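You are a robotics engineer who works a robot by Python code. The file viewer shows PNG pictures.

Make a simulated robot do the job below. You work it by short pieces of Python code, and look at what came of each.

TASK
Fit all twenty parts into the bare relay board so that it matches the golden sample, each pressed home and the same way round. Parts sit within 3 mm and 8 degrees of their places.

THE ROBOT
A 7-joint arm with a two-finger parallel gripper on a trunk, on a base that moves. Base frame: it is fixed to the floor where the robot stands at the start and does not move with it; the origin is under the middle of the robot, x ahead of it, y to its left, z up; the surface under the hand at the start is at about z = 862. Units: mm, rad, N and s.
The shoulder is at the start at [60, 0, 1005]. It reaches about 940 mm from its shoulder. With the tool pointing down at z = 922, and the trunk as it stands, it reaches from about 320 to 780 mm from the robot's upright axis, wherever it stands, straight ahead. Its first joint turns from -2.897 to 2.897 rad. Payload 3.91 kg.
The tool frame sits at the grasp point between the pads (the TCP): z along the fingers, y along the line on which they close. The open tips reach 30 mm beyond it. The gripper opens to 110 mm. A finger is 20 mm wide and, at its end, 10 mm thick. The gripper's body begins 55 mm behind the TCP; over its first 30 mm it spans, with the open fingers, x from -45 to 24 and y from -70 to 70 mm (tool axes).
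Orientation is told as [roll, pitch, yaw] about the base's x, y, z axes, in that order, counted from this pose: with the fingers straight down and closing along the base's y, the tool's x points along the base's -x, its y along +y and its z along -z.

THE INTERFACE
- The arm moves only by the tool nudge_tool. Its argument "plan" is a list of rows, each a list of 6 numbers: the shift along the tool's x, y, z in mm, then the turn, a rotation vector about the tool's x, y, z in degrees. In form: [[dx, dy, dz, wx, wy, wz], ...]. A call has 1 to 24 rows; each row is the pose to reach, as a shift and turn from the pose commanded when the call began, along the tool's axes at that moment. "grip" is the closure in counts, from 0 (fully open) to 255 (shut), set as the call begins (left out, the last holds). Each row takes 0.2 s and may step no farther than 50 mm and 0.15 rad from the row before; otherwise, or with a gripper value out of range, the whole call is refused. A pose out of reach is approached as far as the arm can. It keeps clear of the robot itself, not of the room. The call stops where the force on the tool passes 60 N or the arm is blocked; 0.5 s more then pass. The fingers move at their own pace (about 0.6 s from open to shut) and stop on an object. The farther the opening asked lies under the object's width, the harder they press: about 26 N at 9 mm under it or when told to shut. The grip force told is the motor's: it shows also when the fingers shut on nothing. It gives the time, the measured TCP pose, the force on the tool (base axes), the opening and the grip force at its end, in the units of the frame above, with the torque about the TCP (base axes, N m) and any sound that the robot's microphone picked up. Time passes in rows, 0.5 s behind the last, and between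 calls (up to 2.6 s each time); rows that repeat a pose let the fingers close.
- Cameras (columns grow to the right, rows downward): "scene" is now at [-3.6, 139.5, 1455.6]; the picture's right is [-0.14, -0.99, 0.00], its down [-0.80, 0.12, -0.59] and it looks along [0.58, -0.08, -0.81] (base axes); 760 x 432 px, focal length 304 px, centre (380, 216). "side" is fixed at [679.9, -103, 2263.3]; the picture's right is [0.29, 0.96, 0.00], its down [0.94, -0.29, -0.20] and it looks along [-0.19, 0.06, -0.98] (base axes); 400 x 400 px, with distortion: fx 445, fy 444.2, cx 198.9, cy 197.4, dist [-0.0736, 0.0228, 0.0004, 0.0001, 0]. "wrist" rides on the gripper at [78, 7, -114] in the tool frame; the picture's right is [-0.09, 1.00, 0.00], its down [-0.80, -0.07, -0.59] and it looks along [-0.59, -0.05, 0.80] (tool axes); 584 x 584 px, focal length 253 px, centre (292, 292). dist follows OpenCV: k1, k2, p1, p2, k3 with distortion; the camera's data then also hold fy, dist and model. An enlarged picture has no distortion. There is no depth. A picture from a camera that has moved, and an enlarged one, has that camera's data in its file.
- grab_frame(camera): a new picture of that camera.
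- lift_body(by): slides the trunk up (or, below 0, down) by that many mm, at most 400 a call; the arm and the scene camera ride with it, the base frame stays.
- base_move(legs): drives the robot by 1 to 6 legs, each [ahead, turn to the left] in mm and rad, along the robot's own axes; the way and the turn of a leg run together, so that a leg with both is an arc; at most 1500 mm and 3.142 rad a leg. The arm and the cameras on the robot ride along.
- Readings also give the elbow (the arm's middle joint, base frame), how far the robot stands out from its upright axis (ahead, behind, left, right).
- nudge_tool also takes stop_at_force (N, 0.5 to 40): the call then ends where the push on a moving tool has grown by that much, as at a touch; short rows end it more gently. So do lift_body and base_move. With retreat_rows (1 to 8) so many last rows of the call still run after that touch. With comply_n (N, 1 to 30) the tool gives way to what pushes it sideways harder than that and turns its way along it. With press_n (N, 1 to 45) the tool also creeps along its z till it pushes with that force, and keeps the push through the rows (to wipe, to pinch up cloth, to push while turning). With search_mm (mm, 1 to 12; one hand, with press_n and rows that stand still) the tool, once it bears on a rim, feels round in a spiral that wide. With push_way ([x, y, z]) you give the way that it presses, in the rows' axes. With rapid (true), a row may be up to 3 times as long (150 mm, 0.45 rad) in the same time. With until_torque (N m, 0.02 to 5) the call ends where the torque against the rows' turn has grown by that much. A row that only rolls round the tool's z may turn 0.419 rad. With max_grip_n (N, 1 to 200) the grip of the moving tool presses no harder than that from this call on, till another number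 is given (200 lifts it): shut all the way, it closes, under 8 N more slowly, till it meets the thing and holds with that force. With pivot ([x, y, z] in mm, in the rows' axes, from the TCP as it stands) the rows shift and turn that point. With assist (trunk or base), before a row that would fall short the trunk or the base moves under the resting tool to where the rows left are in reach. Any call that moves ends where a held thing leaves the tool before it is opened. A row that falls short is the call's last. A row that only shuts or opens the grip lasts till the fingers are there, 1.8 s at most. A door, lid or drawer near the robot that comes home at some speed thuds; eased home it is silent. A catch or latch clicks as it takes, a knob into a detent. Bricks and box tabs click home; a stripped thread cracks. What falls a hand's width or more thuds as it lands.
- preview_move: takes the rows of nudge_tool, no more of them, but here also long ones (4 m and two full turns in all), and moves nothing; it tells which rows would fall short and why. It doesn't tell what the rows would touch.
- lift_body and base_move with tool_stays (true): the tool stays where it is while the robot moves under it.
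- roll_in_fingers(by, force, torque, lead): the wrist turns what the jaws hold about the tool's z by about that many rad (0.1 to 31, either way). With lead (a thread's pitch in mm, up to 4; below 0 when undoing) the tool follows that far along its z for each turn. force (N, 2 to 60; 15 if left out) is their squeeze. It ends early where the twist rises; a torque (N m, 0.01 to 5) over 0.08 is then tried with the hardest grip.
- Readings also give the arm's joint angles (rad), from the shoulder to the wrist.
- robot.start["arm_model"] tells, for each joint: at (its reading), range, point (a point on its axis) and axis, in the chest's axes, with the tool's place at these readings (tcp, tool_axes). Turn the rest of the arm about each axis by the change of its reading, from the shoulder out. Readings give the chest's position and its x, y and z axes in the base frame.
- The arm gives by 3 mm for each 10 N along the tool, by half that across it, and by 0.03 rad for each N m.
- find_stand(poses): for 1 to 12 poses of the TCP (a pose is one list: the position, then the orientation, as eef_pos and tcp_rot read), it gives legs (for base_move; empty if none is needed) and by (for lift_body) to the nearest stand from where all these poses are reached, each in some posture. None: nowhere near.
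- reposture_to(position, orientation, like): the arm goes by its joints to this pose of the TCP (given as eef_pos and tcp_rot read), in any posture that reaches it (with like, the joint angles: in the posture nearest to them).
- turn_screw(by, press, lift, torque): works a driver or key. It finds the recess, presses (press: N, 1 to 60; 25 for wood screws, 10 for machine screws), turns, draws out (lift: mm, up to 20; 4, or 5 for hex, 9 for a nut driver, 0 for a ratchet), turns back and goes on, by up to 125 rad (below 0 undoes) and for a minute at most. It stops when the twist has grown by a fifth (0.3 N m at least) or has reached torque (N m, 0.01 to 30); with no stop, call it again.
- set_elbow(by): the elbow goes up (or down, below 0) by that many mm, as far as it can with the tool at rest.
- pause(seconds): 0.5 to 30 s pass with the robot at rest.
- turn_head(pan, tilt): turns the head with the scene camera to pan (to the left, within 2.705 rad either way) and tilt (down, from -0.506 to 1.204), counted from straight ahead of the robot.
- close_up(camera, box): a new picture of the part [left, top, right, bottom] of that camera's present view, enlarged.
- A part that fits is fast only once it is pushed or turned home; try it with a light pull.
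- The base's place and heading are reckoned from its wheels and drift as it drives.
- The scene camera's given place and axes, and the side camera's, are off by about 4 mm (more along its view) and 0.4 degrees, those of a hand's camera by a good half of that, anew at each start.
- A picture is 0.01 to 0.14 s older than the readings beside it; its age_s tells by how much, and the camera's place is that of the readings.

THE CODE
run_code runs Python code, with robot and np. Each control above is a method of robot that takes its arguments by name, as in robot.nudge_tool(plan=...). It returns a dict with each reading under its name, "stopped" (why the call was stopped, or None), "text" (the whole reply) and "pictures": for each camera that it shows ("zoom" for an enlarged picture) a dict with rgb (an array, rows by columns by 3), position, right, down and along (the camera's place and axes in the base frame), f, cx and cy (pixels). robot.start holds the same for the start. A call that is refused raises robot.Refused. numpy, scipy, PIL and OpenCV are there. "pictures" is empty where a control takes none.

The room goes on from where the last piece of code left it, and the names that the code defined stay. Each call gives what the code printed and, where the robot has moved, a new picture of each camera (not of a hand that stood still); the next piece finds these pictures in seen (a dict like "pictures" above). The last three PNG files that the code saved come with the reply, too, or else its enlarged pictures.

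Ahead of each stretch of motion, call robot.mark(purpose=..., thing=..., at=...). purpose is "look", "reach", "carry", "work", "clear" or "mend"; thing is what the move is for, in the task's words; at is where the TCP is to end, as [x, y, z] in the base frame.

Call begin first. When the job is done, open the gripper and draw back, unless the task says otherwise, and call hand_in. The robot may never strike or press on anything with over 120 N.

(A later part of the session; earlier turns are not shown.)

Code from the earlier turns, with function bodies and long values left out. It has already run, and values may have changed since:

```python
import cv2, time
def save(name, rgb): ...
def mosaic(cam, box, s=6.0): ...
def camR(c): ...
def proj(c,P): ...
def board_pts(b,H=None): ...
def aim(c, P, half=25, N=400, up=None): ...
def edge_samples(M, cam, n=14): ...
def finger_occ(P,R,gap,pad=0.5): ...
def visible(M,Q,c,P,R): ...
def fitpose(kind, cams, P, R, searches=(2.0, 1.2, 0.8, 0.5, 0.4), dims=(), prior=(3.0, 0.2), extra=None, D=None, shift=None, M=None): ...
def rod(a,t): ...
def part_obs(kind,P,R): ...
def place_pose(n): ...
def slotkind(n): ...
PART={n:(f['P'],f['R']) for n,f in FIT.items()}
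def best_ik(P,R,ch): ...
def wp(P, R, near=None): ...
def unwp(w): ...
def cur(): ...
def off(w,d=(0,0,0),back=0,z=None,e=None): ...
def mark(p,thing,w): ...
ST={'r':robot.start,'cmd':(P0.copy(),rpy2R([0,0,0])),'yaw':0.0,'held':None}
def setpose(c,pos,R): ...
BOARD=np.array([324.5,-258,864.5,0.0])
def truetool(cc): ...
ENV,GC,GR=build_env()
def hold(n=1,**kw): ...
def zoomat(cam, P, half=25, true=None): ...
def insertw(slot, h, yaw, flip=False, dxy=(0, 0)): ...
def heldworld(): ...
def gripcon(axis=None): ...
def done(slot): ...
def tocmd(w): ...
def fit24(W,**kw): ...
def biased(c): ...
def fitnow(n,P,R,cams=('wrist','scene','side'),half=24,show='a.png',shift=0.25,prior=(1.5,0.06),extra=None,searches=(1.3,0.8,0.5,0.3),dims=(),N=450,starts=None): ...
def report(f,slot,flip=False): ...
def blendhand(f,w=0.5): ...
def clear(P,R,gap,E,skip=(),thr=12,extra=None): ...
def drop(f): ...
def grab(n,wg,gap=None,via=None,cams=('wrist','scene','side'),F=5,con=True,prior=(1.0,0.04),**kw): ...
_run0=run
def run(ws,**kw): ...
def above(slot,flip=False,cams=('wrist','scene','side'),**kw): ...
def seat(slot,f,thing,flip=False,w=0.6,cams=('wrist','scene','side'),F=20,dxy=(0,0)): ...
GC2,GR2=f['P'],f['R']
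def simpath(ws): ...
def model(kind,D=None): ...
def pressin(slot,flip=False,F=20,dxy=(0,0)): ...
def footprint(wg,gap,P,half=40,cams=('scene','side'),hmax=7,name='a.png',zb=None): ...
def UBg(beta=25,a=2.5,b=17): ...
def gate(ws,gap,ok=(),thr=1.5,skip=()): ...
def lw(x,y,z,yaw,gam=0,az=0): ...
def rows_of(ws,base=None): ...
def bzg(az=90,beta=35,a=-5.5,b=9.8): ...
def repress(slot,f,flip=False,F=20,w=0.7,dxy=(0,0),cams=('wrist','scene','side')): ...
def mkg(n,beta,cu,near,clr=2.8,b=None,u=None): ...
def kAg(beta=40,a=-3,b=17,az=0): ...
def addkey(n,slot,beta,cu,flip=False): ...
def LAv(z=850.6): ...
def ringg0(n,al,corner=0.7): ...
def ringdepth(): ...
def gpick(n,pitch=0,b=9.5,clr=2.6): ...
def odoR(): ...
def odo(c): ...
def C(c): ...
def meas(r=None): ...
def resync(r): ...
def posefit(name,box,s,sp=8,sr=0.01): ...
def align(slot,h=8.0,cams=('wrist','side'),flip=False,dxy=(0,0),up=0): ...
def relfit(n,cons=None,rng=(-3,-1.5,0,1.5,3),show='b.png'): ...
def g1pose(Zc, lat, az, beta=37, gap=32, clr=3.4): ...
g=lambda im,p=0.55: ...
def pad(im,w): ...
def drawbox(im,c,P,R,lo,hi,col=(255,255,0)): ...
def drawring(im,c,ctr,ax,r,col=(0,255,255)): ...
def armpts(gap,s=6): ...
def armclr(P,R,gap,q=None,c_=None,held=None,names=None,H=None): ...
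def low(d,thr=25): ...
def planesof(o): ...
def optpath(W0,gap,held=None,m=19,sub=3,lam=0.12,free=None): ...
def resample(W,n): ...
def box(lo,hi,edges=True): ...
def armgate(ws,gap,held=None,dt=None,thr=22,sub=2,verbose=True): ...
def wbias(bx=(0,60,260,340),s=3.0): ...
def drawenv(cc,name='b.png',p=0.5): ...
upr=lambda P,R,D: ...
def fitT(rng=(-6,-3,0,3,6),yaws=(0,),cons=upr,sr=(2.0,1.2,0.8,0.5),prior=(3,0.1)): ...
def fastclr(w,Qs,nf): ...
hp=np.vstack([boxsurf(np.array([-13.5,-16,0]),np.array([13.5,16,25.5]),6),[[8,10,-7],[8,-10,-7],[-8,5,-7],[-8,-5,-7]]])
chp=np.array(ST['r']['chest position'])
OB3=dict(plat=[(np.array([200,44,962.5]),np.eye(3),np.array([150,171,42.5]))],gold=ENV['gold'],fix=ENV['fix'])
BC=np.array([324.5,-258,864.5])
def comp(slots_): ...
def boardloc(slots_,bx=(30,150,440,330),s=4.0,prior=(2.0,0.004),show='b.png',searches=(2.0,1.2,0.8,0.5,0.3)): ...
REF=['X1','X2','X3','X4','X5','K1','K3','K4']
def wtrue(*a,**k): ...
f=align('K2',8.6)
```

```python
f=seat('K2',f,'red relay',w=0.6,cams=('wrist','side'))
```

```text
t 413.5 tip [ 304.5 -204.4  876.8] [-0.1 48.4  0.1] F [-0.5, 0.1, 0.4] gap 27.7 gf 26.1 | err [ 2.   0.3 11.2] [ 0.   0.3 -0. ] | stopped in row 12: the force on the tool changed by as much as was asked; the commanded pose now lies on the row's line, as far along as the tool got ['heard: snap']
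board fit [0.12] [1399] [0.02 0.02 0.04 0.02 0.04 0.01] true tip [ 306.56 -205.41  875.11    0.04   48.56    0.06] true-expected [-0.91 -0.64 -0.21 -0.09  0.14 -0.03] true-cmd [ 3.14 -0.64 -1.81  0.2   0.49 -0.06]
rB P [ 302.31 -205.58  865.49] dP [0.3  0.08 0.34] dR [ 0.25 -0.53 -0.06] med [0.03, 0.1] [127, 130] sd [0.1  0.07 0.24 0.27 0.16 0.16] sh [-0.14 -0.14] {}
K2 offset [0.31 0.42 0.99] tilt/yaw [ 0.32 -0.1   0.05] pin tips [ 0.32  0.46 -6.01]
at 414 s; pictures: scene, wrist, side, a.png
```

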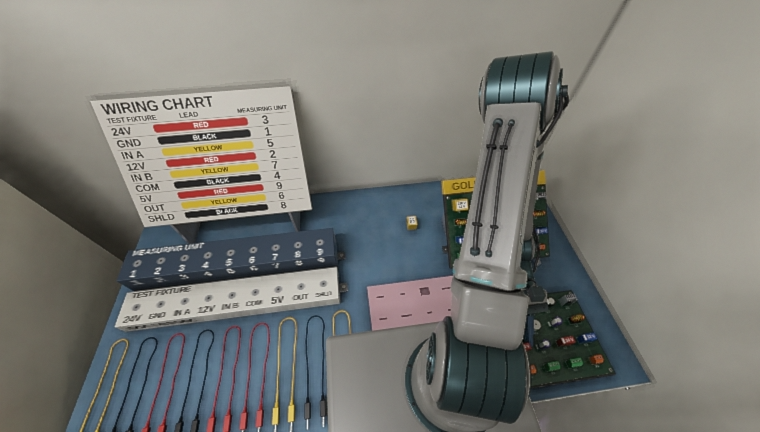

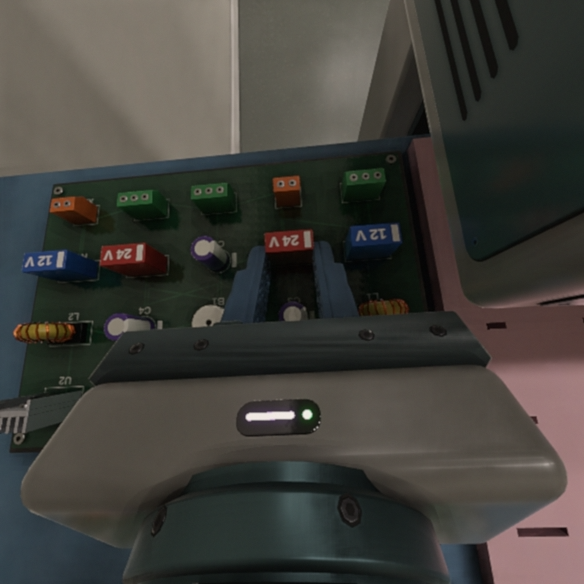

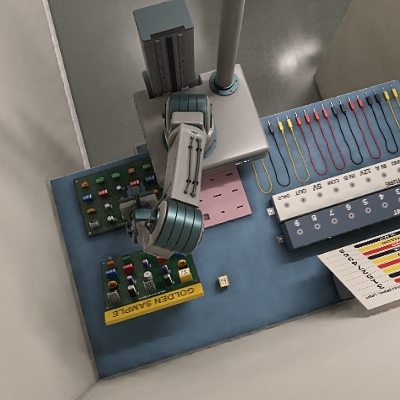

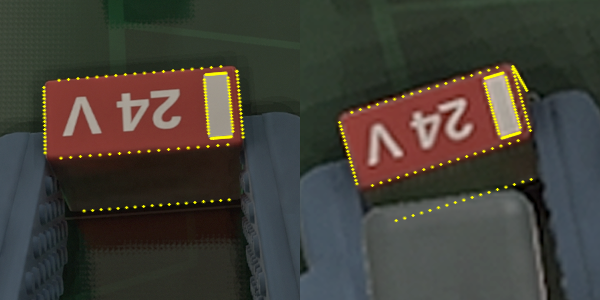

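```python
done('K2'); REF=['X1','X2','X3','X4','X5','K1','K2','K3','K4']
fT2=fitnow('T',*PART['T'],cams=('scene','side'),half=28,N=380,prior=(2,0.03),extra=upr)
def Tgrasp(P,R,pit=38,x=-3.5,z=11.5):
    yaw=np.degrees(np.arctan2(R[1,0],R[0,0])); return np.r_[P+R@[x,0,z],0,pit,yaw]
wg=Tgrasp(*PART['T']); wT1=Tgrasp(*place_pose('T1')); print(wg,wT1)
print(clear(*unwp(wT1),32,ENV,thr=25), clear(*unwp(wT1),44,ENV,thr=25)); print(best_ik(*unwp(wT1),chp))
c0=cur()
W_=[off(c0,[6,0,18]),off(c0,[45,0,55]),lw(430,-150,948,10,39,5),lw(490,-55,948,35,37,30),lw(595,-18,935,66,38,63),tocmd(off(wg,[-10,4,52])),tocmd(off(wg,[0,2,27]))]
ws,rp=fit24(W_); print(rp); ok_=gate(ws,40,thr=1.0); print(ok_)
Q_=simpath(np.array(ws))
for w,q_ in zip(ws,Q_):
    P_,R_=unwp(w); print(np.round(w,1),round(np.linalg.norm(P_-205*R_[:,2]-chp-[60,0,0])),low(armclr(P_,R_,46,q_[:7],chp,None,names=OB3),45),np.round(q_[:7],2))
```

```text
T P [679.72 -25.9  855.12] dP [-0.27 -0.64 -0.18] dR [ 0.12  0.1  -0.07] med [0.14, 0.09] [117, 68] sd [0.21 0.18 0.26 0.15 0.12 0.17] sh [0.02 0.05] {}
[679.81 -28.75 866.8    0.    38.    87.12] [ 388.5 -154.   876.     0.    38.     0. ]
{'fing/table': 19.9, 'fing/foam': 21.6, 'fing/board': 4.4, 'fing/C1': 14.9} {'fing/table': 19.9, 'fing/foam': 16.3, 'fing/board': 4.4, 'fing/C1': 9.0}
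(np.float64(0.2002066977919248), array([ 0.82,  0.81,  0.36,  2.37, -0.79,  0.83,  0.3 ]))
False
17 {'fing/K2': (4.4, 0), 'fing/T': (5.9, 16)} (0.18, 0, 4) every row is in reach
True
[ 307.7 -204.8  889.2   -0.2   48.1    0.1] 338 {'house/plat': 23.1, 'fing/plat': 38.5} [ 0.3   0.88 -0.42  2.39 -0.31  0.62 -0.37]
[ 325.9 -204.8  910.6   -0.2   48.1    0.1] 345 {'house/plat': 32.5, 'fing/plat': 38.6} [ 0.27  0.81 -0.41  2.37 -0.3   0.72 -0.38]
[ 360.9 -194.8  932.6    0.6   46.4    2.2] 355 {'fing/plat': 34.7} [ 0.23  0.72 -0.38  2.34 -0.27  0.82 -0.39]
[ 397.2 -171.9  941.5    2.3   42.5    6.9] 359 {'fing/plat': 37.9} [ 0.18  0.66 -0.33  2.33 -0.24  0.85 -0.4 ]
[ 429.4 -143.5  946.4    3.6   39.5   13.4] 362 {} [ 0.11  0.61 -0.27  2.32 -0.22  0.86 -0.39]
[ 453.1 -113.3  948.     3.9   38.1   21. ] 364 {} [ 0.02  0.59 -0.22  2.31 -0.23  0.86 -0.37]
[471.7 -85.4 947.9   3.8  37.5  28.5] 368 {'house/gold': 37.0, 'fing/gold': 39.3} [-0.07  0.59 -0.17  2.3  -0.26  0.87 -0.35]
[492.3 -63.8 946.7   3.7  37.2  36. ] 378 {'fing/gold': 39.7} [-0.14  0.6  -0.14  2.27 -0.3   0.88 -0.34]
[515.2 -48.1 944.7   3.4  37.2  43.4] 392 {'fing/gold': 37.5} [-0.2   0.62 -0.11  2.22 -0.35  0.9  -0.35]
[539.9 -37.4 941.8   3.1  37.4  50.8] 408 {'fing/gold': 37.1} [-0.25  0.64 -0.1   2.17 -0.4   0.91 -0.37]
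[565.1 -29.1 938.6   2.7  37.6  58.1] 422 {'fing/gold': 41.8} [-0.28  0.67 -0.09  2.12 -0.47  0.92 -0.4 ]
[590.3 -23.  934.8   2.3  37.8  65.4] 435 {} [-0.31  0.7  -0.08  2.08 -0.54  0.92 -0.44]
[615.5 -20.4 930.2   1.6  37.9  72.5] 445 {} [-0.34  0.72 -0.09  2.05 -0.62  0.89 -0.47]
[640.5 -21.9 924.7   0.9  38.   79.6] 451 {} [-0.35  0.74 -0.1   2.02 -0.71  0.85 -0.51]
[661.5 -23.9 917.6   0.2  38.   85.2] 456 {} [-0.36  0.76 -0.11  2.01 -0.79  0.81 -0.54]
[674.  -25.6 901.6   0.   38.   87.1] 465 {} [-0.36  0.81 -0.12  1.98 -0.82  0.78 -0.54]
[677.2 -26.2 893.6   0.   38.   87.1] 469 {} [-0.36  0.83 -0.12  1.96 -0.82  0.77 -0.53]
at 414 s; pictures: scene, wrist, side, a.png
```

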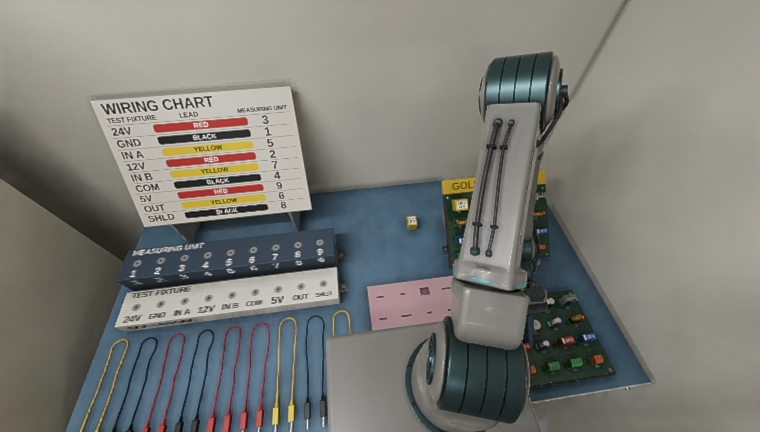

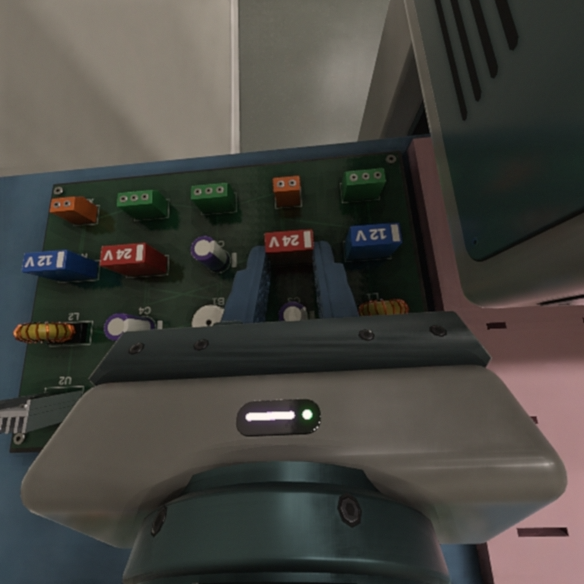

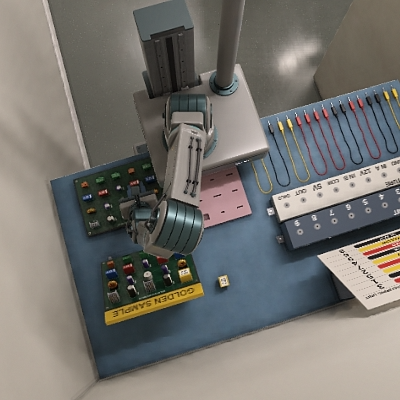

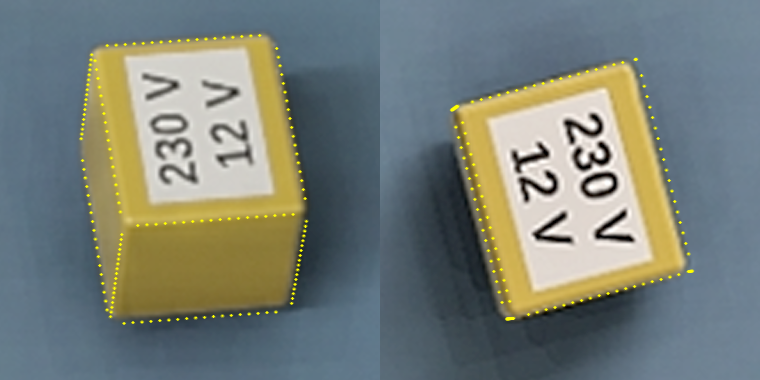

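```python
Pg=GC2+GR2@np.array([67.5,104,20]); z=zoomat('scene',Pg,40); c=aim(z,Pg,34,420); save('a.png',c['rgb'])
ok_=gate(ws,43,thr=1.0); print(ok_)
if ok_:
    mark('clear','red relay',ws[1]); r=hold(1,gap=38)
    mark('reach','transformer',wg); r=run(ws,gap=44,rapid=rp); print(r['stopped'])
    cc=wbias((60,60,520,380),2.0); f=relfit('T')
```

```text
17 {'fing/K1': (4.9, 0), 'fing/K2': (5.9, 0)} (0.18, 0, 4) every row is in reach
True
t 414.1 tip [ 303.9 -203.6  876.2] [-0.2 48.1 -0.1] F [-0.3, -0.2, -0.5] gap 38.0 gf 0.1 | err [ 0.5  1.1 -0.8] [-0.   0.  -0.2] |  ['mean force: [0.13, 0.07, 0.06]']
t 418.0 tip [678.6 -24.6 892. ] [-0.1 37.9 87.1] F [-0.2, -0.6, 0.1] gap 43.9 gf 0.0 | err [ 1.3  1.6 -1.5] [ 0.1 -0.1  0.1] |  []
None
tip [680.28 -24.98 890.02  -0.06  38.04  87.2 ] true-cmd [ 2.51  0.63 -2.96 -0.06  0.04  0.09]
T rel dP [ 0.31 -0.17 -2.5 ] [-0.15  0.06  0.22] [0.02] [0.13 0.04 0.22 0.52 0.12 0.13]
at 418 s; pictures: scene, wrist, side, a.png, b.png
```

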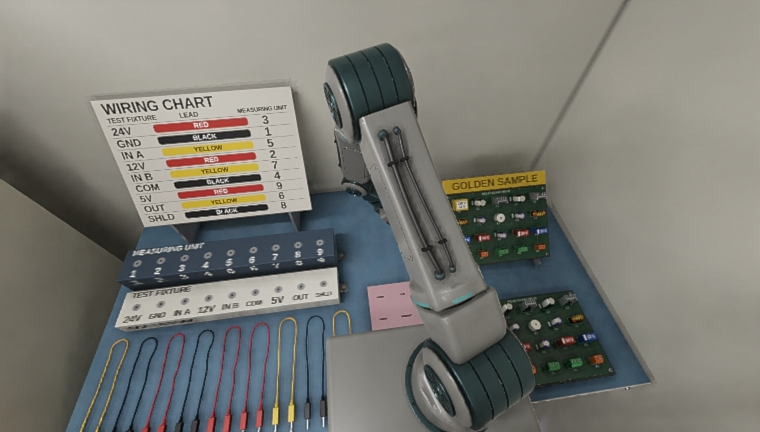

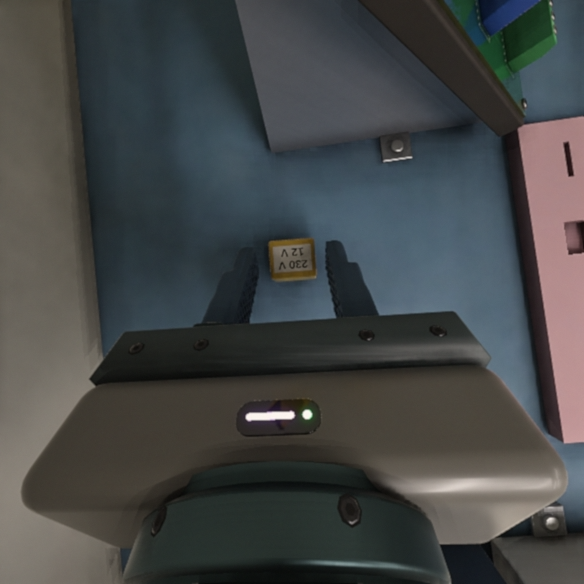

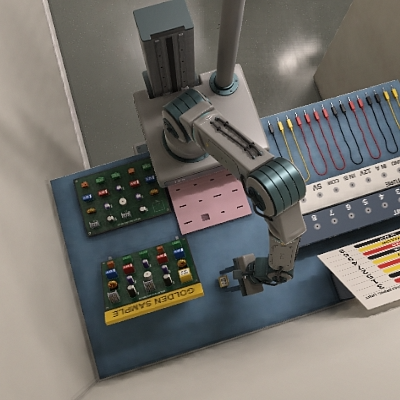

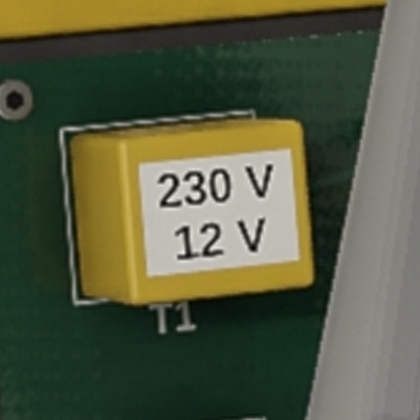

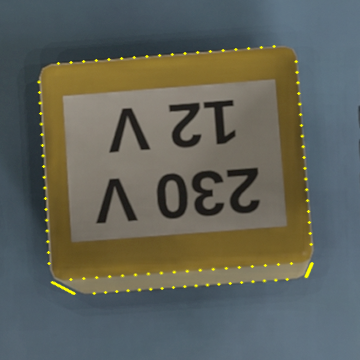

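```python
PART['T']=(np.array([f['P'][0],f['P'][1],855.3]),rod((0,0,1),np.arctan2(f['R'][1,0],f['R'][0,0]))); ENV['T']=part_obs('T',*PART['T'])
wg=Tgrasp(*PART['T']); print(wg)
def wtrue(*a,**k): return wbias((100,120,480,330),2.0)
f=grab('T',wg,F=4,cams=('wrist','side'))
```

```text
[680.14 -28.92 866.8    0.    38.    87.34]
t 419.7 tip [679.6 -28.6 869.6] [-0.2 37.9 87.1] F [0.0, -0.1, 0.4] gap 43.9 gf 0.0 | err [ 1.9  0.9 -0.1] [ 0.  -0.2  0.1] |  []
t 420.8 tip [678.6 -30.  868.5] [-0.2 37.9 87.1] F [0.0, -0.6, 1.3] gap 31.6 gf 26.0 | err [ 0.1 -0.9 -1.2] [ 0.  -0.2  0.1] |  ['mean force: [-0.16, -0.23, 0.22]']
tip [681.17 -29.74 869.54   0.12  37.92  87.24] true-cmd [ 2.8  -0.56 -0.17  0.05 -0.04 -0.02]
T P [681.37 -25.99 854.58] dP [ 1.07 -0.57 -0.72] dR [ 0.19  0.13 -0.11] med [0.03, 0.1] [46, 38] sd [0.16 0.04 0.26 0.42 0.12 0.15] sh [-0.06 -0.25] {}
in hand [-12.15  -0.04  39.5 ] [ 0.19  0.13 -0.11]
at 421 s; pictures: scene, wrist, side, a.png
```

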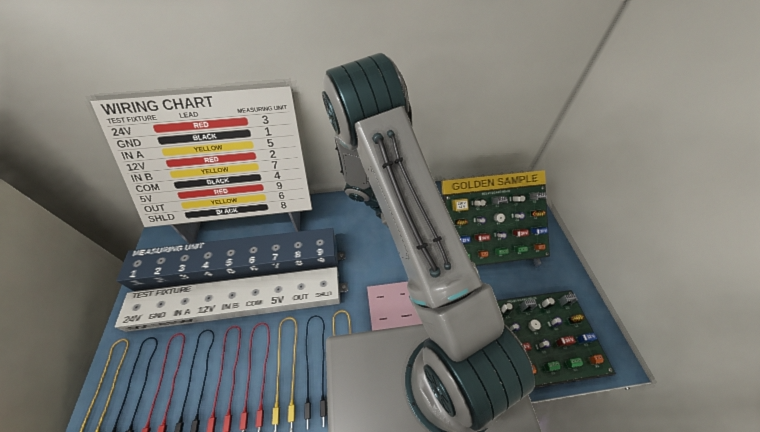

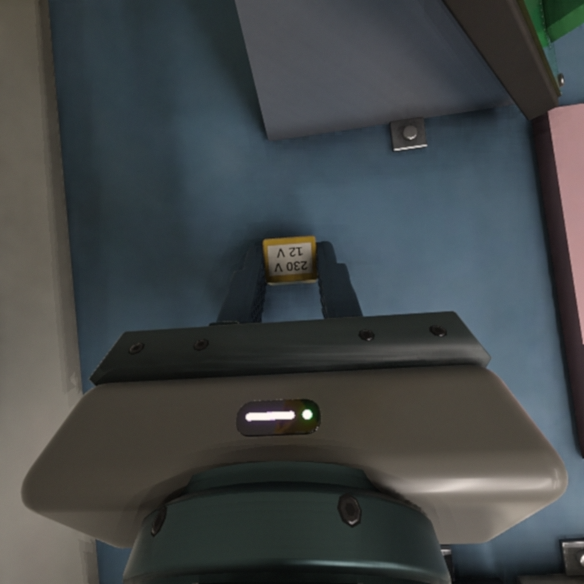

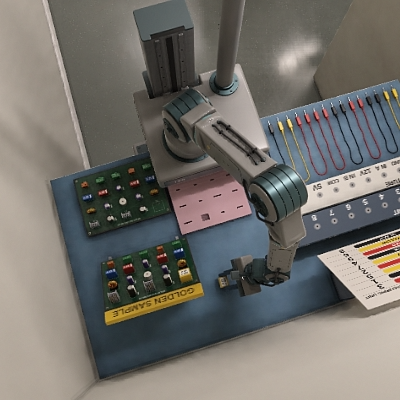

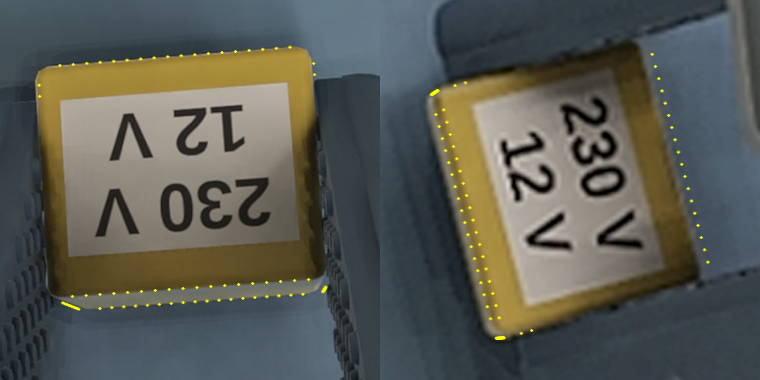

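```python
c0=cur(); wi=insertw('T1',12,0); print(wi)
W_=[off(c0,[0,1,20]),off(c0,[-12,4,48]),lw(595,-15,932,66,38,63),lw(488,-52,940,35,37,30),tocmd(off(wi,[22,22,40],e=None))+np.array([0,0,0,0,0,7.]),tocmd(off(wi,[2,2,18])),tocmd(wi)]
ws,rp=fit24(W_); print(rp); ok_=gate(ws,32,thr=1.0); print(ok_)
Q_=simpath(np.array(ws)); n_,Ph_,Rh_=ST['held']; heldT=Ph_+hp@Rh_.T; mins={}
for w,q_ in zip(ws,Q_):
    P_,R_=unwp(w); d_=low(armclr(P_,R_,32,q_[:7],chp,heldT,names=OB3),60)
    for k_,v_ in d_.items(): mins[k_]=min(mins.get(k_,99),v_)
    print(np.round(w,1),round(np.linalg.norm(P_-205*R_[:,2]-chp-[60,0,0])),np.round(q_[:7],2))
print(mins)
```

```text
[ 388.3  -153.94  891.47   -0.06   38.1    -0.11]
False
15 {'held/table': (5.5, 0), 'held/board': (4.8, 14)} (0.17, 12, 4) every row is in reach
True
[678.3 -28.5 883.2   0.1  38.   87.3] 471 [-0.35  0.86 -0.12  1.95 -0.84  0.76 -0.52]
[668.4 -25.8 910.2   0.1  38.   86.9] 459 [-0.36  0.78 -0.11  2.   -0.82  0.79 -0.53]
[639.9 -21.4 923.    0.9  38.   79.7] 451 [-0.35  0.74 -0.09  2.03 -0.72  0.85 -0.5 ]
[614.4 -18.6 927.9   1.7  37.9  72.4] 445 [-0.33  0.73 -0.08  2.05 -0.62  0.9  -0.46]
[588.4 -20.7 931.6   2.3  37.8  64.9] 435 [-0.31  0.7  -0.07  2.08 -0.54  0.92 -0.42]
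[562.  -26.8 934.4   2.8  37.6  57.4] 422 [-0.28  0.68 -0.08  2.12 -0.47  0.92 -0.38]
[535.4 -35.6 936.5   3.1  37.3  49.8] 406 [-0.23  0.65 -0.08  2.18 -0.4   0.9  -0.35]
[509.2 -46.7 937.9   3.3  37.1  42.1] 388 [-0.19  0.63 -0.1   2.23 -0.34  0.88 -0.32]
[484.  -61.5 938.    3.1  37.1  34.1] 372 [-0.13  0.61 -0.13  2.29 -0.3   0.85 -0.3 ]
[460.  -80.6 936.8   2.4  37.3  25.9] 357 [-0.07  0.61 -0.16  2.33 -0.26  0.82 -0.29]
[ 437.  -103.3  934.4    1.3   37.6   17.5] 345 [ 0.    0.61 -0.21  2.37 -0.24  0.78 -0.29]
[ 414.1 -126.3  930.3    0.3   38.     9.1] 338 [ 0.09  0.62 -0.25  2.39 -0.21  0.75 -0.29]
[ 395.9 -144.4  917.7   -0.1   38.1    2.6] 337 [ 0.17  0.67 -0.28  2.39 -0.19  0.71 -0.31]
[ 387.2 -153.1  900.1   -0.1   38.1   -0.1] 340 [ 0.21  0.72 -0.29  2.38 -0.17  0.66 -0.32]
[ 386.3 -154.1  891.3   -0.1   38.1   -0.1] 342 [ 0.22  0.75 -0.28  2.38 -0.17  0.64 -0.32]
{'fing/gold': 43.7, 'held/gold': 45.9, 'house/gold': 41.0, 'fing/plat': 31.4, 'held/plat': 30.7}
at 421 s; pictures: scene, wrist, side
```

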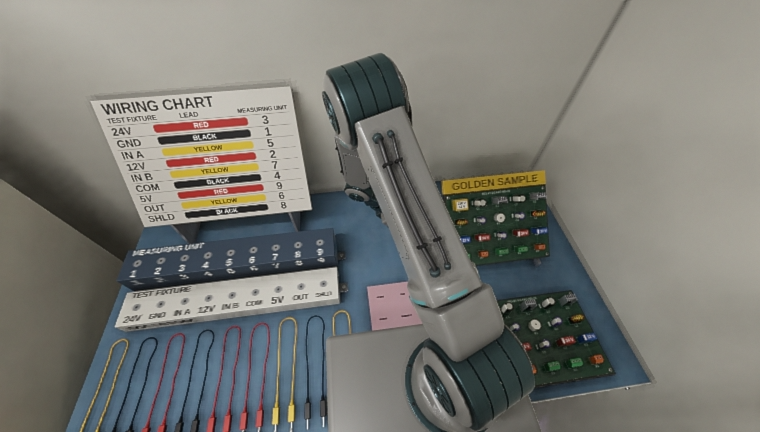

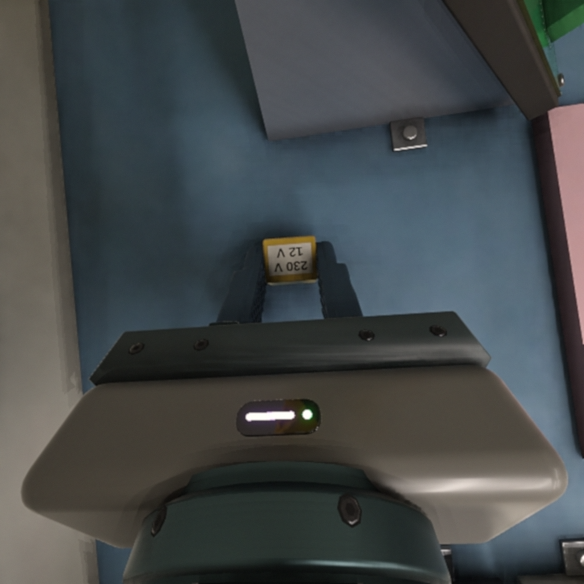

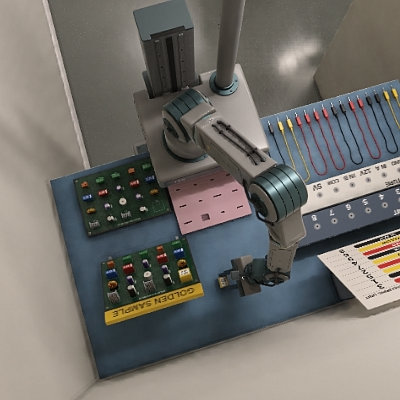

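```python
mark('carry','transformer',wi)
r=run(ws,rapid=rp); print(r['stopped'],r['joint angles'])
BXT=(0,0,400,330)
def wtrue(*a,**k): return boardloc(REF,bx=BXT,s=3.5,show=None)
cc=boardloc(REF,bx=BXT,s=3.5)
f=fitnow('T',*heldworld(),cams=('wrist','side','scene'),half=28,N=420,extra=gripcon(),prior=(0.7,0.03)); report(f,'T1')
```

```text
t 424.3 tip [ 383.5 -154.5  888.3] [-0.  38.  -0.1] F [0.1, -0.6, -1.6] gap 31.6 gf 26.4 | err [-2.8 -0.4 -3. ] [ 0.  -0.1 -0. ] |  []
  (resync position)
None [0.23, 0.756, -0.284, 2.391, -0.185, 0.618, -0.316]
board fit [0.17] [1395] [0.04 0.02 0.05 0.02 0.03 0.02] true tip [ 385.54 -156.23  888.06    0.12   38.24   -0.09] true-expected [-0.37 -1.49 -0.76  0.16  0.18  0.07] true-cmd [ 2.05 -1.73 -0.23  0.17  0.13  0.02]
T P [ 389.24 -156.39  873.13] dP [ 0.03 -0.13  0.04] dR [0.03 0.02 0.07] med [0.03, 0.04, 0.34] [46, 15, 7] sd [0.04 0.13 0.27 0.42 0.14 0.16] sh [0.02 0.13 0.02 0.1 ] {}
T1 offset [-2.76 -2.39  8.63] tilt/yaw [ 0.17  0.15 -0.03] pin tips [-2.78 -2.37  1.63]
at 424 s; pictures: scene, wrist, side, b.png, a.png
```

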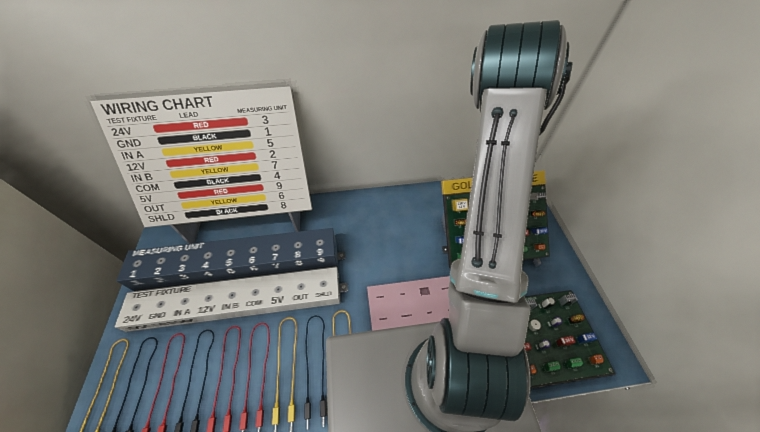

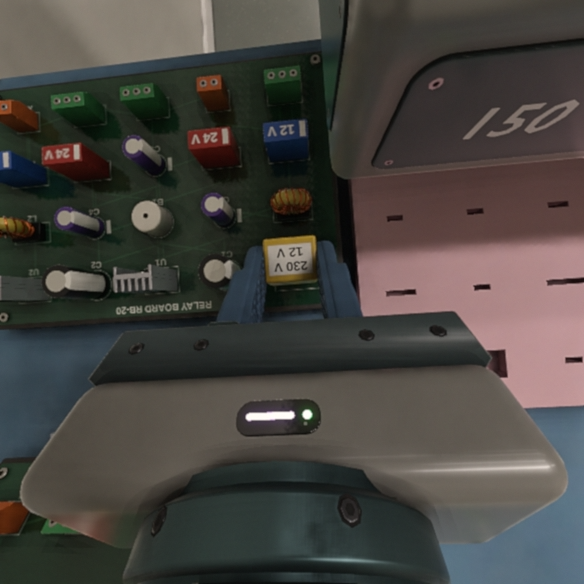

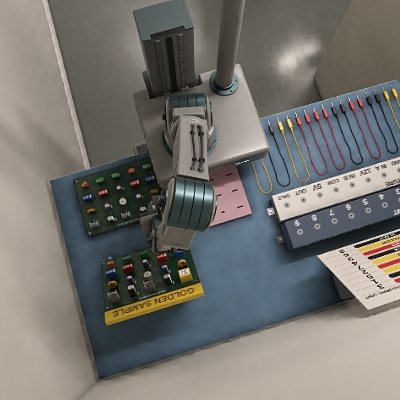

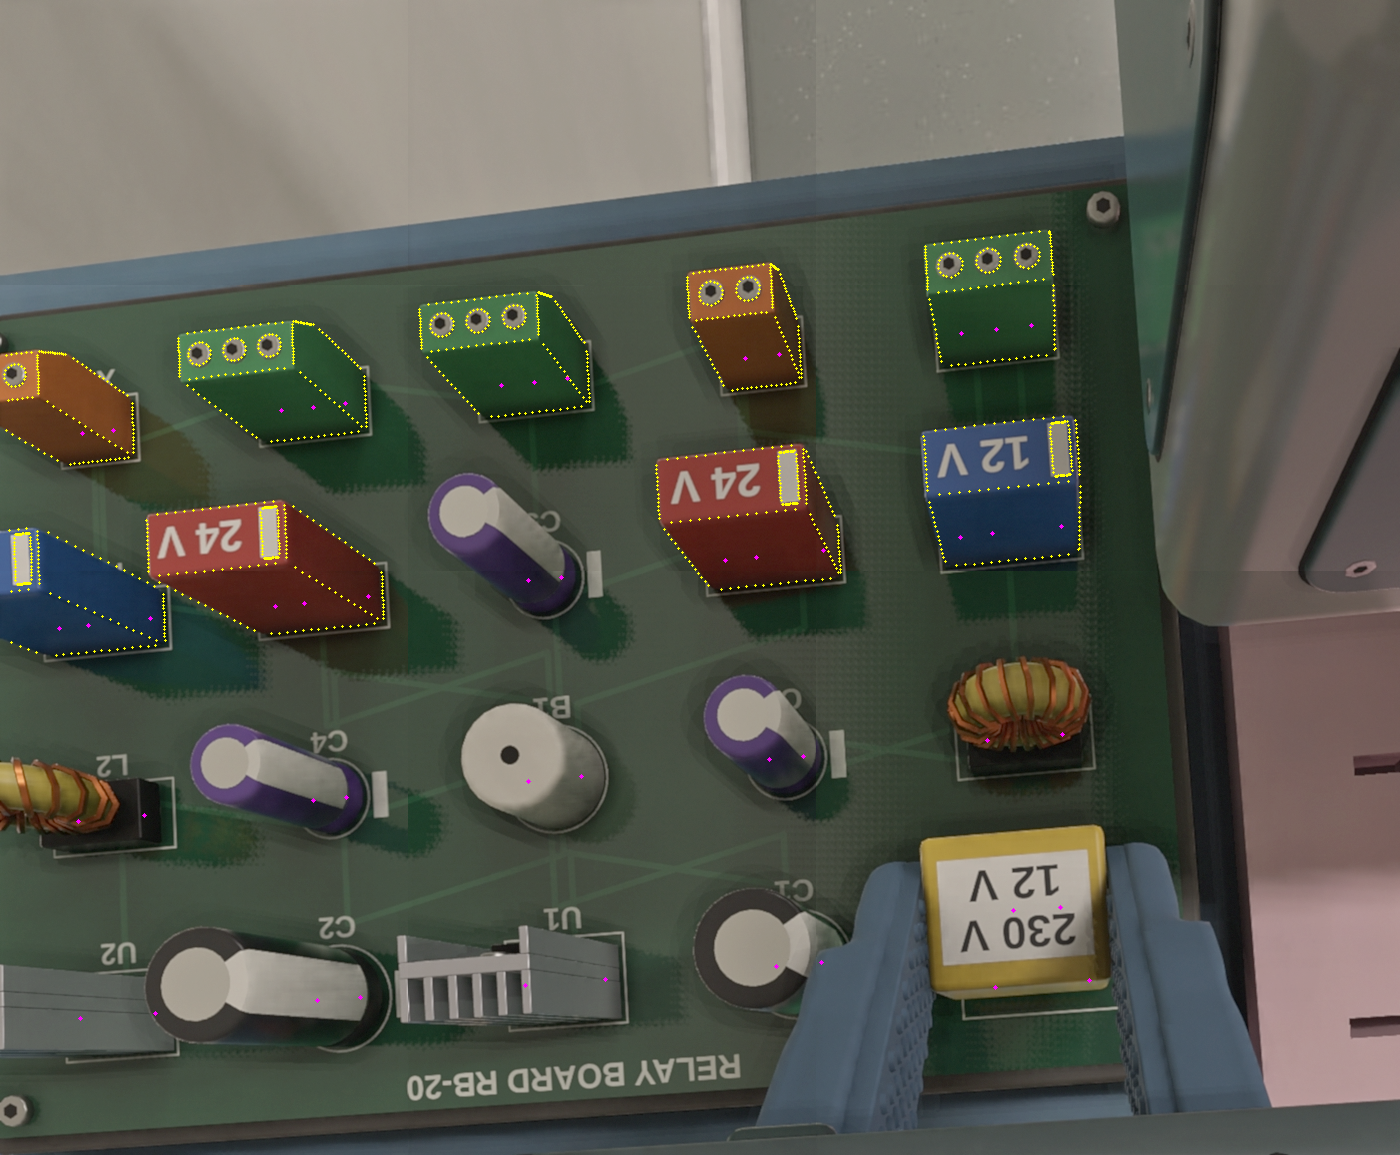

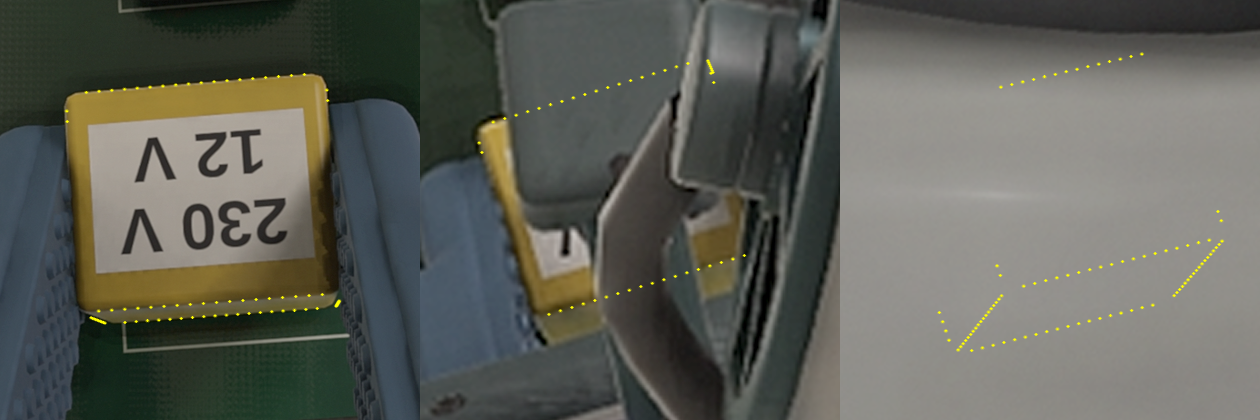

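```python
ST['cmd']=unwp(ws[-1]); c0=cur()
r=_run0([off(c0,[0.2,2.0,-0.6]),off(c0,[0.3,2.1,-1.2])]); 
f=above('T1',cams=('wrist',))
```

```text
t 424.8 tip [ 385.1 -152.9  887.5] [-0.1 38.2 -0.3] F [-0.1, 0.8, -1.1] gap 31.6 gf 26.3 | err [-1.5 -1.  -2.6] [ 0.   0.1 -0.2] |  []
  (resync position)
board fit [0.17] [1378] [0.04 0.02 0.05 0.02 0.03 0.02] true tip [ 387.03 -154.11  887.9     0.1    38.27   -0.1 ] true-expected [ 0.1  -0.53  0.76  0.12  0.18  0.07] true-cmd [ 1.94 -1.12  0.4   0.16  0.17  0.01]
T P [ 390.72 -154.27  873.01] dP [ 0.03 -0.13  0.1 ] dR [0.03 0.05 0.05] med [0.02] [46] sd [0.04 0.12 0.25 0.42 0.13 0.16] sh [] {}
T1 offset [-1.28 -0.27  8.51] tilt/yaw [ 0.15  0.22 -0.04] pin tips [-1.31 -0.25  1.51]
at 425 s; pictures: scene, wrist, side, a.png
```

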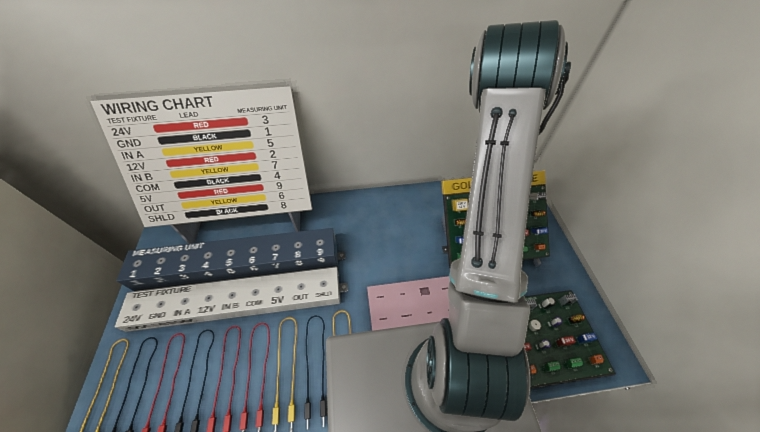

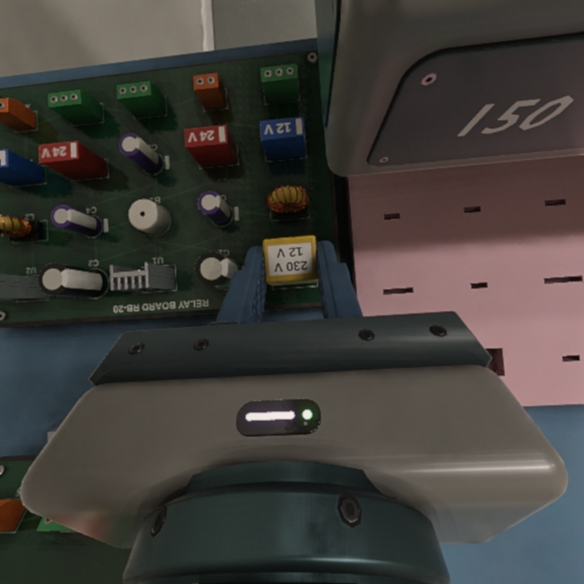

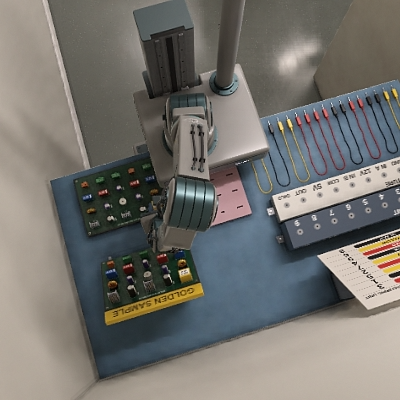

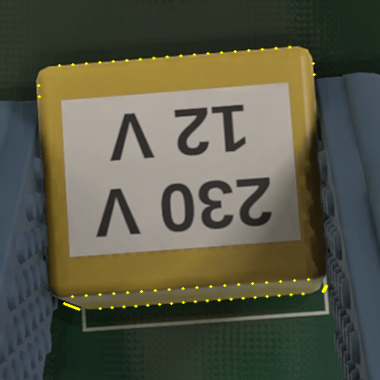

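```python
f=seat('T1',f,'transformer',w=0.6,cams=('wrist',),dxy=(-0.6,-0.3))
```

```text
t 428.1 tip [ 386.1 -152.9  878.5] [-0.1 38.2 -0.2] F [-0.1, -0.4, -0.3] gap 31.6 gf 25.2 | err [1.6 0.1 9.6] [ 0.1  0.3 -0.1] | stopped in row 14: the force on the tool changed by as much as was asked; the commanded pose now lies on the row's line, as far along as the tool got ['heard: snap']
board fit [0.17] [1241] [0.04 0.02 0.05 0.02 0.03 0.02] true tip [ 388.27 -153.88  877.49    0.13   38.36   -0.1 ] true-expected [ 0.12 -1.21  1.25  0.27  0.29  0.25] true-cmd [ 3.11 -0.84 -1.14  0.37  0.46  0.05]
T P [ 391.95 -154.04  862.84] dP [ 0.03 -0.05  0.29] dR [0.02 0.07 0.04] med [0.02] [46] sd [0.04 0.13 0.27 0.43 0.13 0.16] sh [] {}
T1 offset [-0.05 -0.04 -1.66] tilt/yaw [ 0.18  0.36 -0.04] pin tips [-0.09 -0.01 -8.66]
at 428 s; pictures: scene, wrist, side, a.png
```

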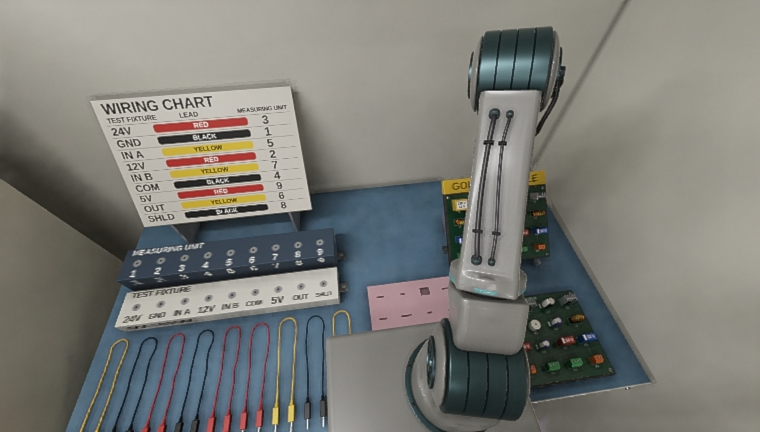

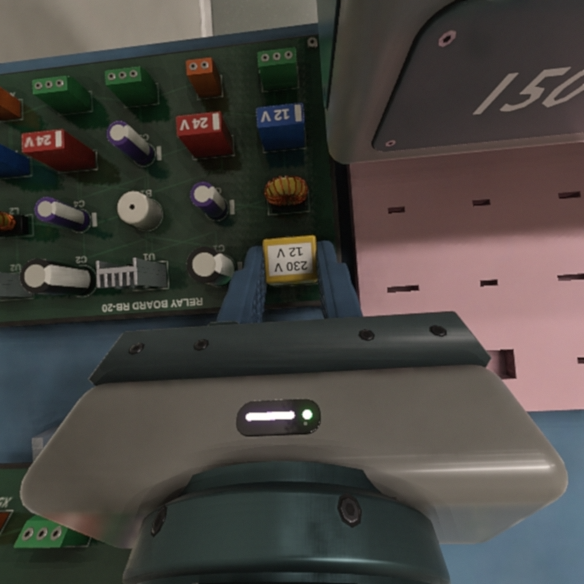

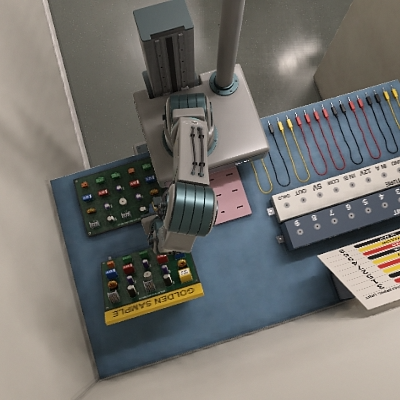

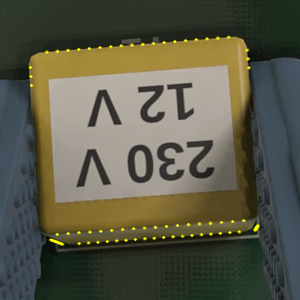

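```python
done('T1'); c0=cur()
W_=[off(c0,[5,0,18]),off(c0,[28,8,58]),lw(455,-70,985,12,36,8),lw(485,45,1020,25,32,22)]
ws,rp=fit24(W_); print(rp); ok_=gate(ws,43,thr=1.0); print(ok_)
Q_=simpath(np.array(ws)); mins={}
for w,q_ in zip(ws,Q_):
    P_,R_=unwp(w); d_=low(armclr(P_,R_,43,q_[:7],chp,None,names=OB3),80)
    for k_,v_ in d_.items(): mins[k_]=min(mins.get(k_,99),v_)
    print(np.round(w,1),round(np.linalg.norm(P_-205*R_[:,2]-chp-[60,0,0])),np.round(q_[:7],2))
print(mins)
if ok_ and min(mins.values())>20:
    mark('clear','transformer',ws[-1]); r=hold(1,gap=42)
    r=run(ws[:2]); r=run(ws[2:],grip=0); print(r['stopped'])
```

```text
False
9 {'fing/T1': (4.5, 0)} (0.19, 0, 4) every row is in reach
True
[ 388.9 -153.   891.5   -0.2   37.9   -0.2] 342 [ 0.22  0.75 -0.28  2.38 -0.18  0.64 -0.31]
[ 402.  -148.9  917.2   -0.2   37.9   -0.2] 346 [ 0.2   0.67 -0.28  2.36 -0.17  0.73 -0.31]
[ 423.2 -126.2  947.9    0.6   37.4    3.2] 349 [ 0.13  0.58 -0.25  2.36 -0.16  0.83 -0.29]
[441.9 -92.9 969.8   1.9  36.5   8.9] 351 [ 0.05  0.5  -0.2   2.35 -0.14  0.91 -0.27]
[457.2 -55.8 987.6   2.5  35.4  14.2] 354 [-0.03  0.44 -0.14  2.34 -0.13  0.96 -0.24]
[ 469.1  -16.1 1001.4    2.4   34.    18.8] 360 [-0.12  0.4  -0.08  2.33 -0.11  1.   -0.2 ]
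[ 477.6   16.5 1011.3    2.1   32.9   22.4] 367 [-0.19  0.38 -0.03  2.3  -0.09  1.03 -0.16]
[ 482.9   36.8 1017.5    1.9   32.2   24.6] 374 [-0.23  0.37 -0.01  2.28 -0.09  1.05 -0.13]
[ 485.    45.  1020.     1.9   32.    25.5] 377 [-0.24  0.36  0.    2.27 -0.08  1.06 -0.13]
{'house/plat': 73.0, 'house/gold': 46.6, 'cam/plat': 72.3, 'neck/gold': 61.0, 'fing/plat': 37.2, 'fing/gold': 79.3, 'j6/gold': 66.2}
t 428.7 tip [ 386.2 -152.8  878.5] [-0.1 38.2 -0.3] F [-0.2, -0.7, 0.4] gap 42.8 gf 0.0 | err [ 1.1  0.1 -0.2] [ 0.1  0.3 -0.2] |  ['mean force: [-0.08, 0.33, 0.2]']
t 429.7 tip [ 403.3 -149.7  917.7] [-0.1 37.9 -0.1] F [0.0, 0.6, 0.9] gap 42.8 gf 0.1 | err [ 1.3 -0.8  0.5] [ 0.1  0.  -0. ] |  []
t 431.5 tip [ 486.6   45.7 1020.1] [ 1.9 31.9 25.3] F [0.2, 0.4, 0.3] gap 109.8 gf 0.1 | err [1.7 0.5 0.2] [ 0.1 -0.  -0.3] |  []
None
at 431 s; pictures: scene, wrist, side
```

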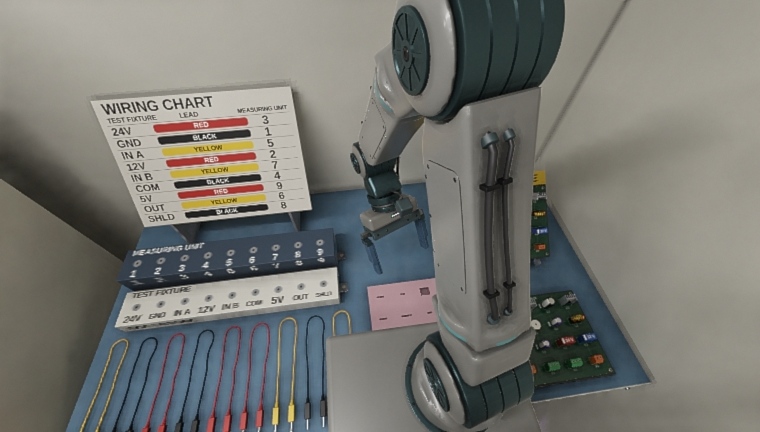

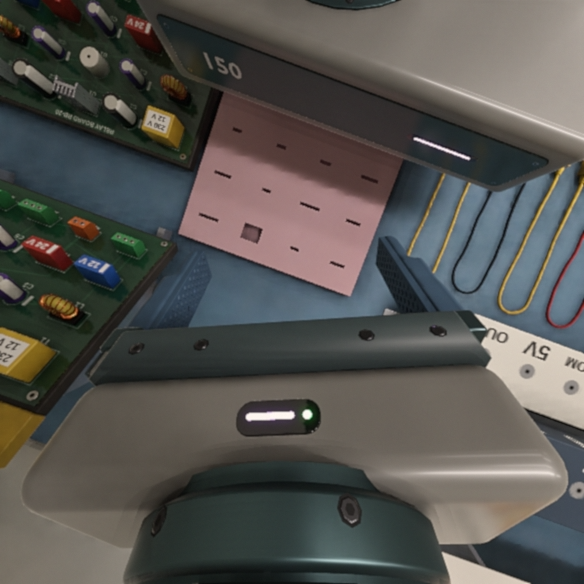

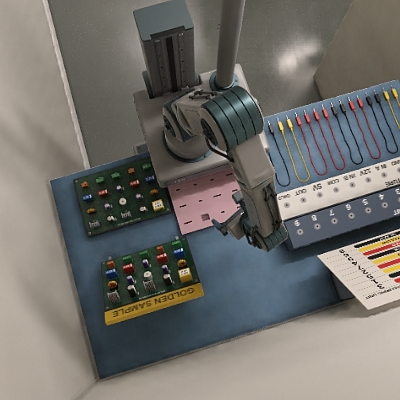

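```python
m=mosaic('side',[65,150,215,330],6.0); m['name']='side'; cs=C(m)
def rect(c,P,R,h=12,sc=3.4):
    xs=np.arange(100,-100,-1/sc); ys=np.arange(140,-140,-1/sc); Y,X=np.meshgrid(ys,xs); Q=P+np.stack([X.ravel(),Y.ravel(),np.full(X.size,h)],1)@R.T
    U=proj(c,Q).reshape(*X.shape,2).astype(np.float32); return cv2.remap(np.ascontiguousarray(c['rgb']).astype(np.uint8),U[...,0],U[...,1],cv2.INTER_CUBIC)
save('a.png',np.vstack([g(rect(cs,GC2,GR2),0.75),g(rect(cs,BC,np.eye(3)),0.75)]))
cc=wbias((0,0,240,200),5.0); im=g(cc['rgb'],0.7).copy(); M=comp(['T1','K2']); Q,_,_=edge_samples(M,cc['position']-BC); v=visible(M,Q,cc,BC,np.eye(3))
save('b.png',im)
f=fitnow('T',*place_pose('T1'),cams=('wrist','side'),half=28,N=420,prior=(2,0.05),show='c.png'); report(f,'T1')
```

```text
tip [ 488.33   45.54 1018.43    1.91   31.89   25.18] true-cmd [ 2.66  0.32 -1.64  0.04 -0.06 -0.35]
T P [ 391.47 -154.27  862.54] dP [-0.53 -0.27 -1.96] dR [-0.04  0.36 -0.23] med [0.07, 0.07] [107, 93] sd [0.12 0.24 0.4  0.13 0.14 0.14] sh [0.16 0.04] {}
T1 offset [-0.53 -0.27 -1.96] tilt/yaw [-0.04  0.36 -0.23] pin tips [-0.57 -0.28 -8.96]
at 431 s; pictures: a.png, b.png, c.png
```

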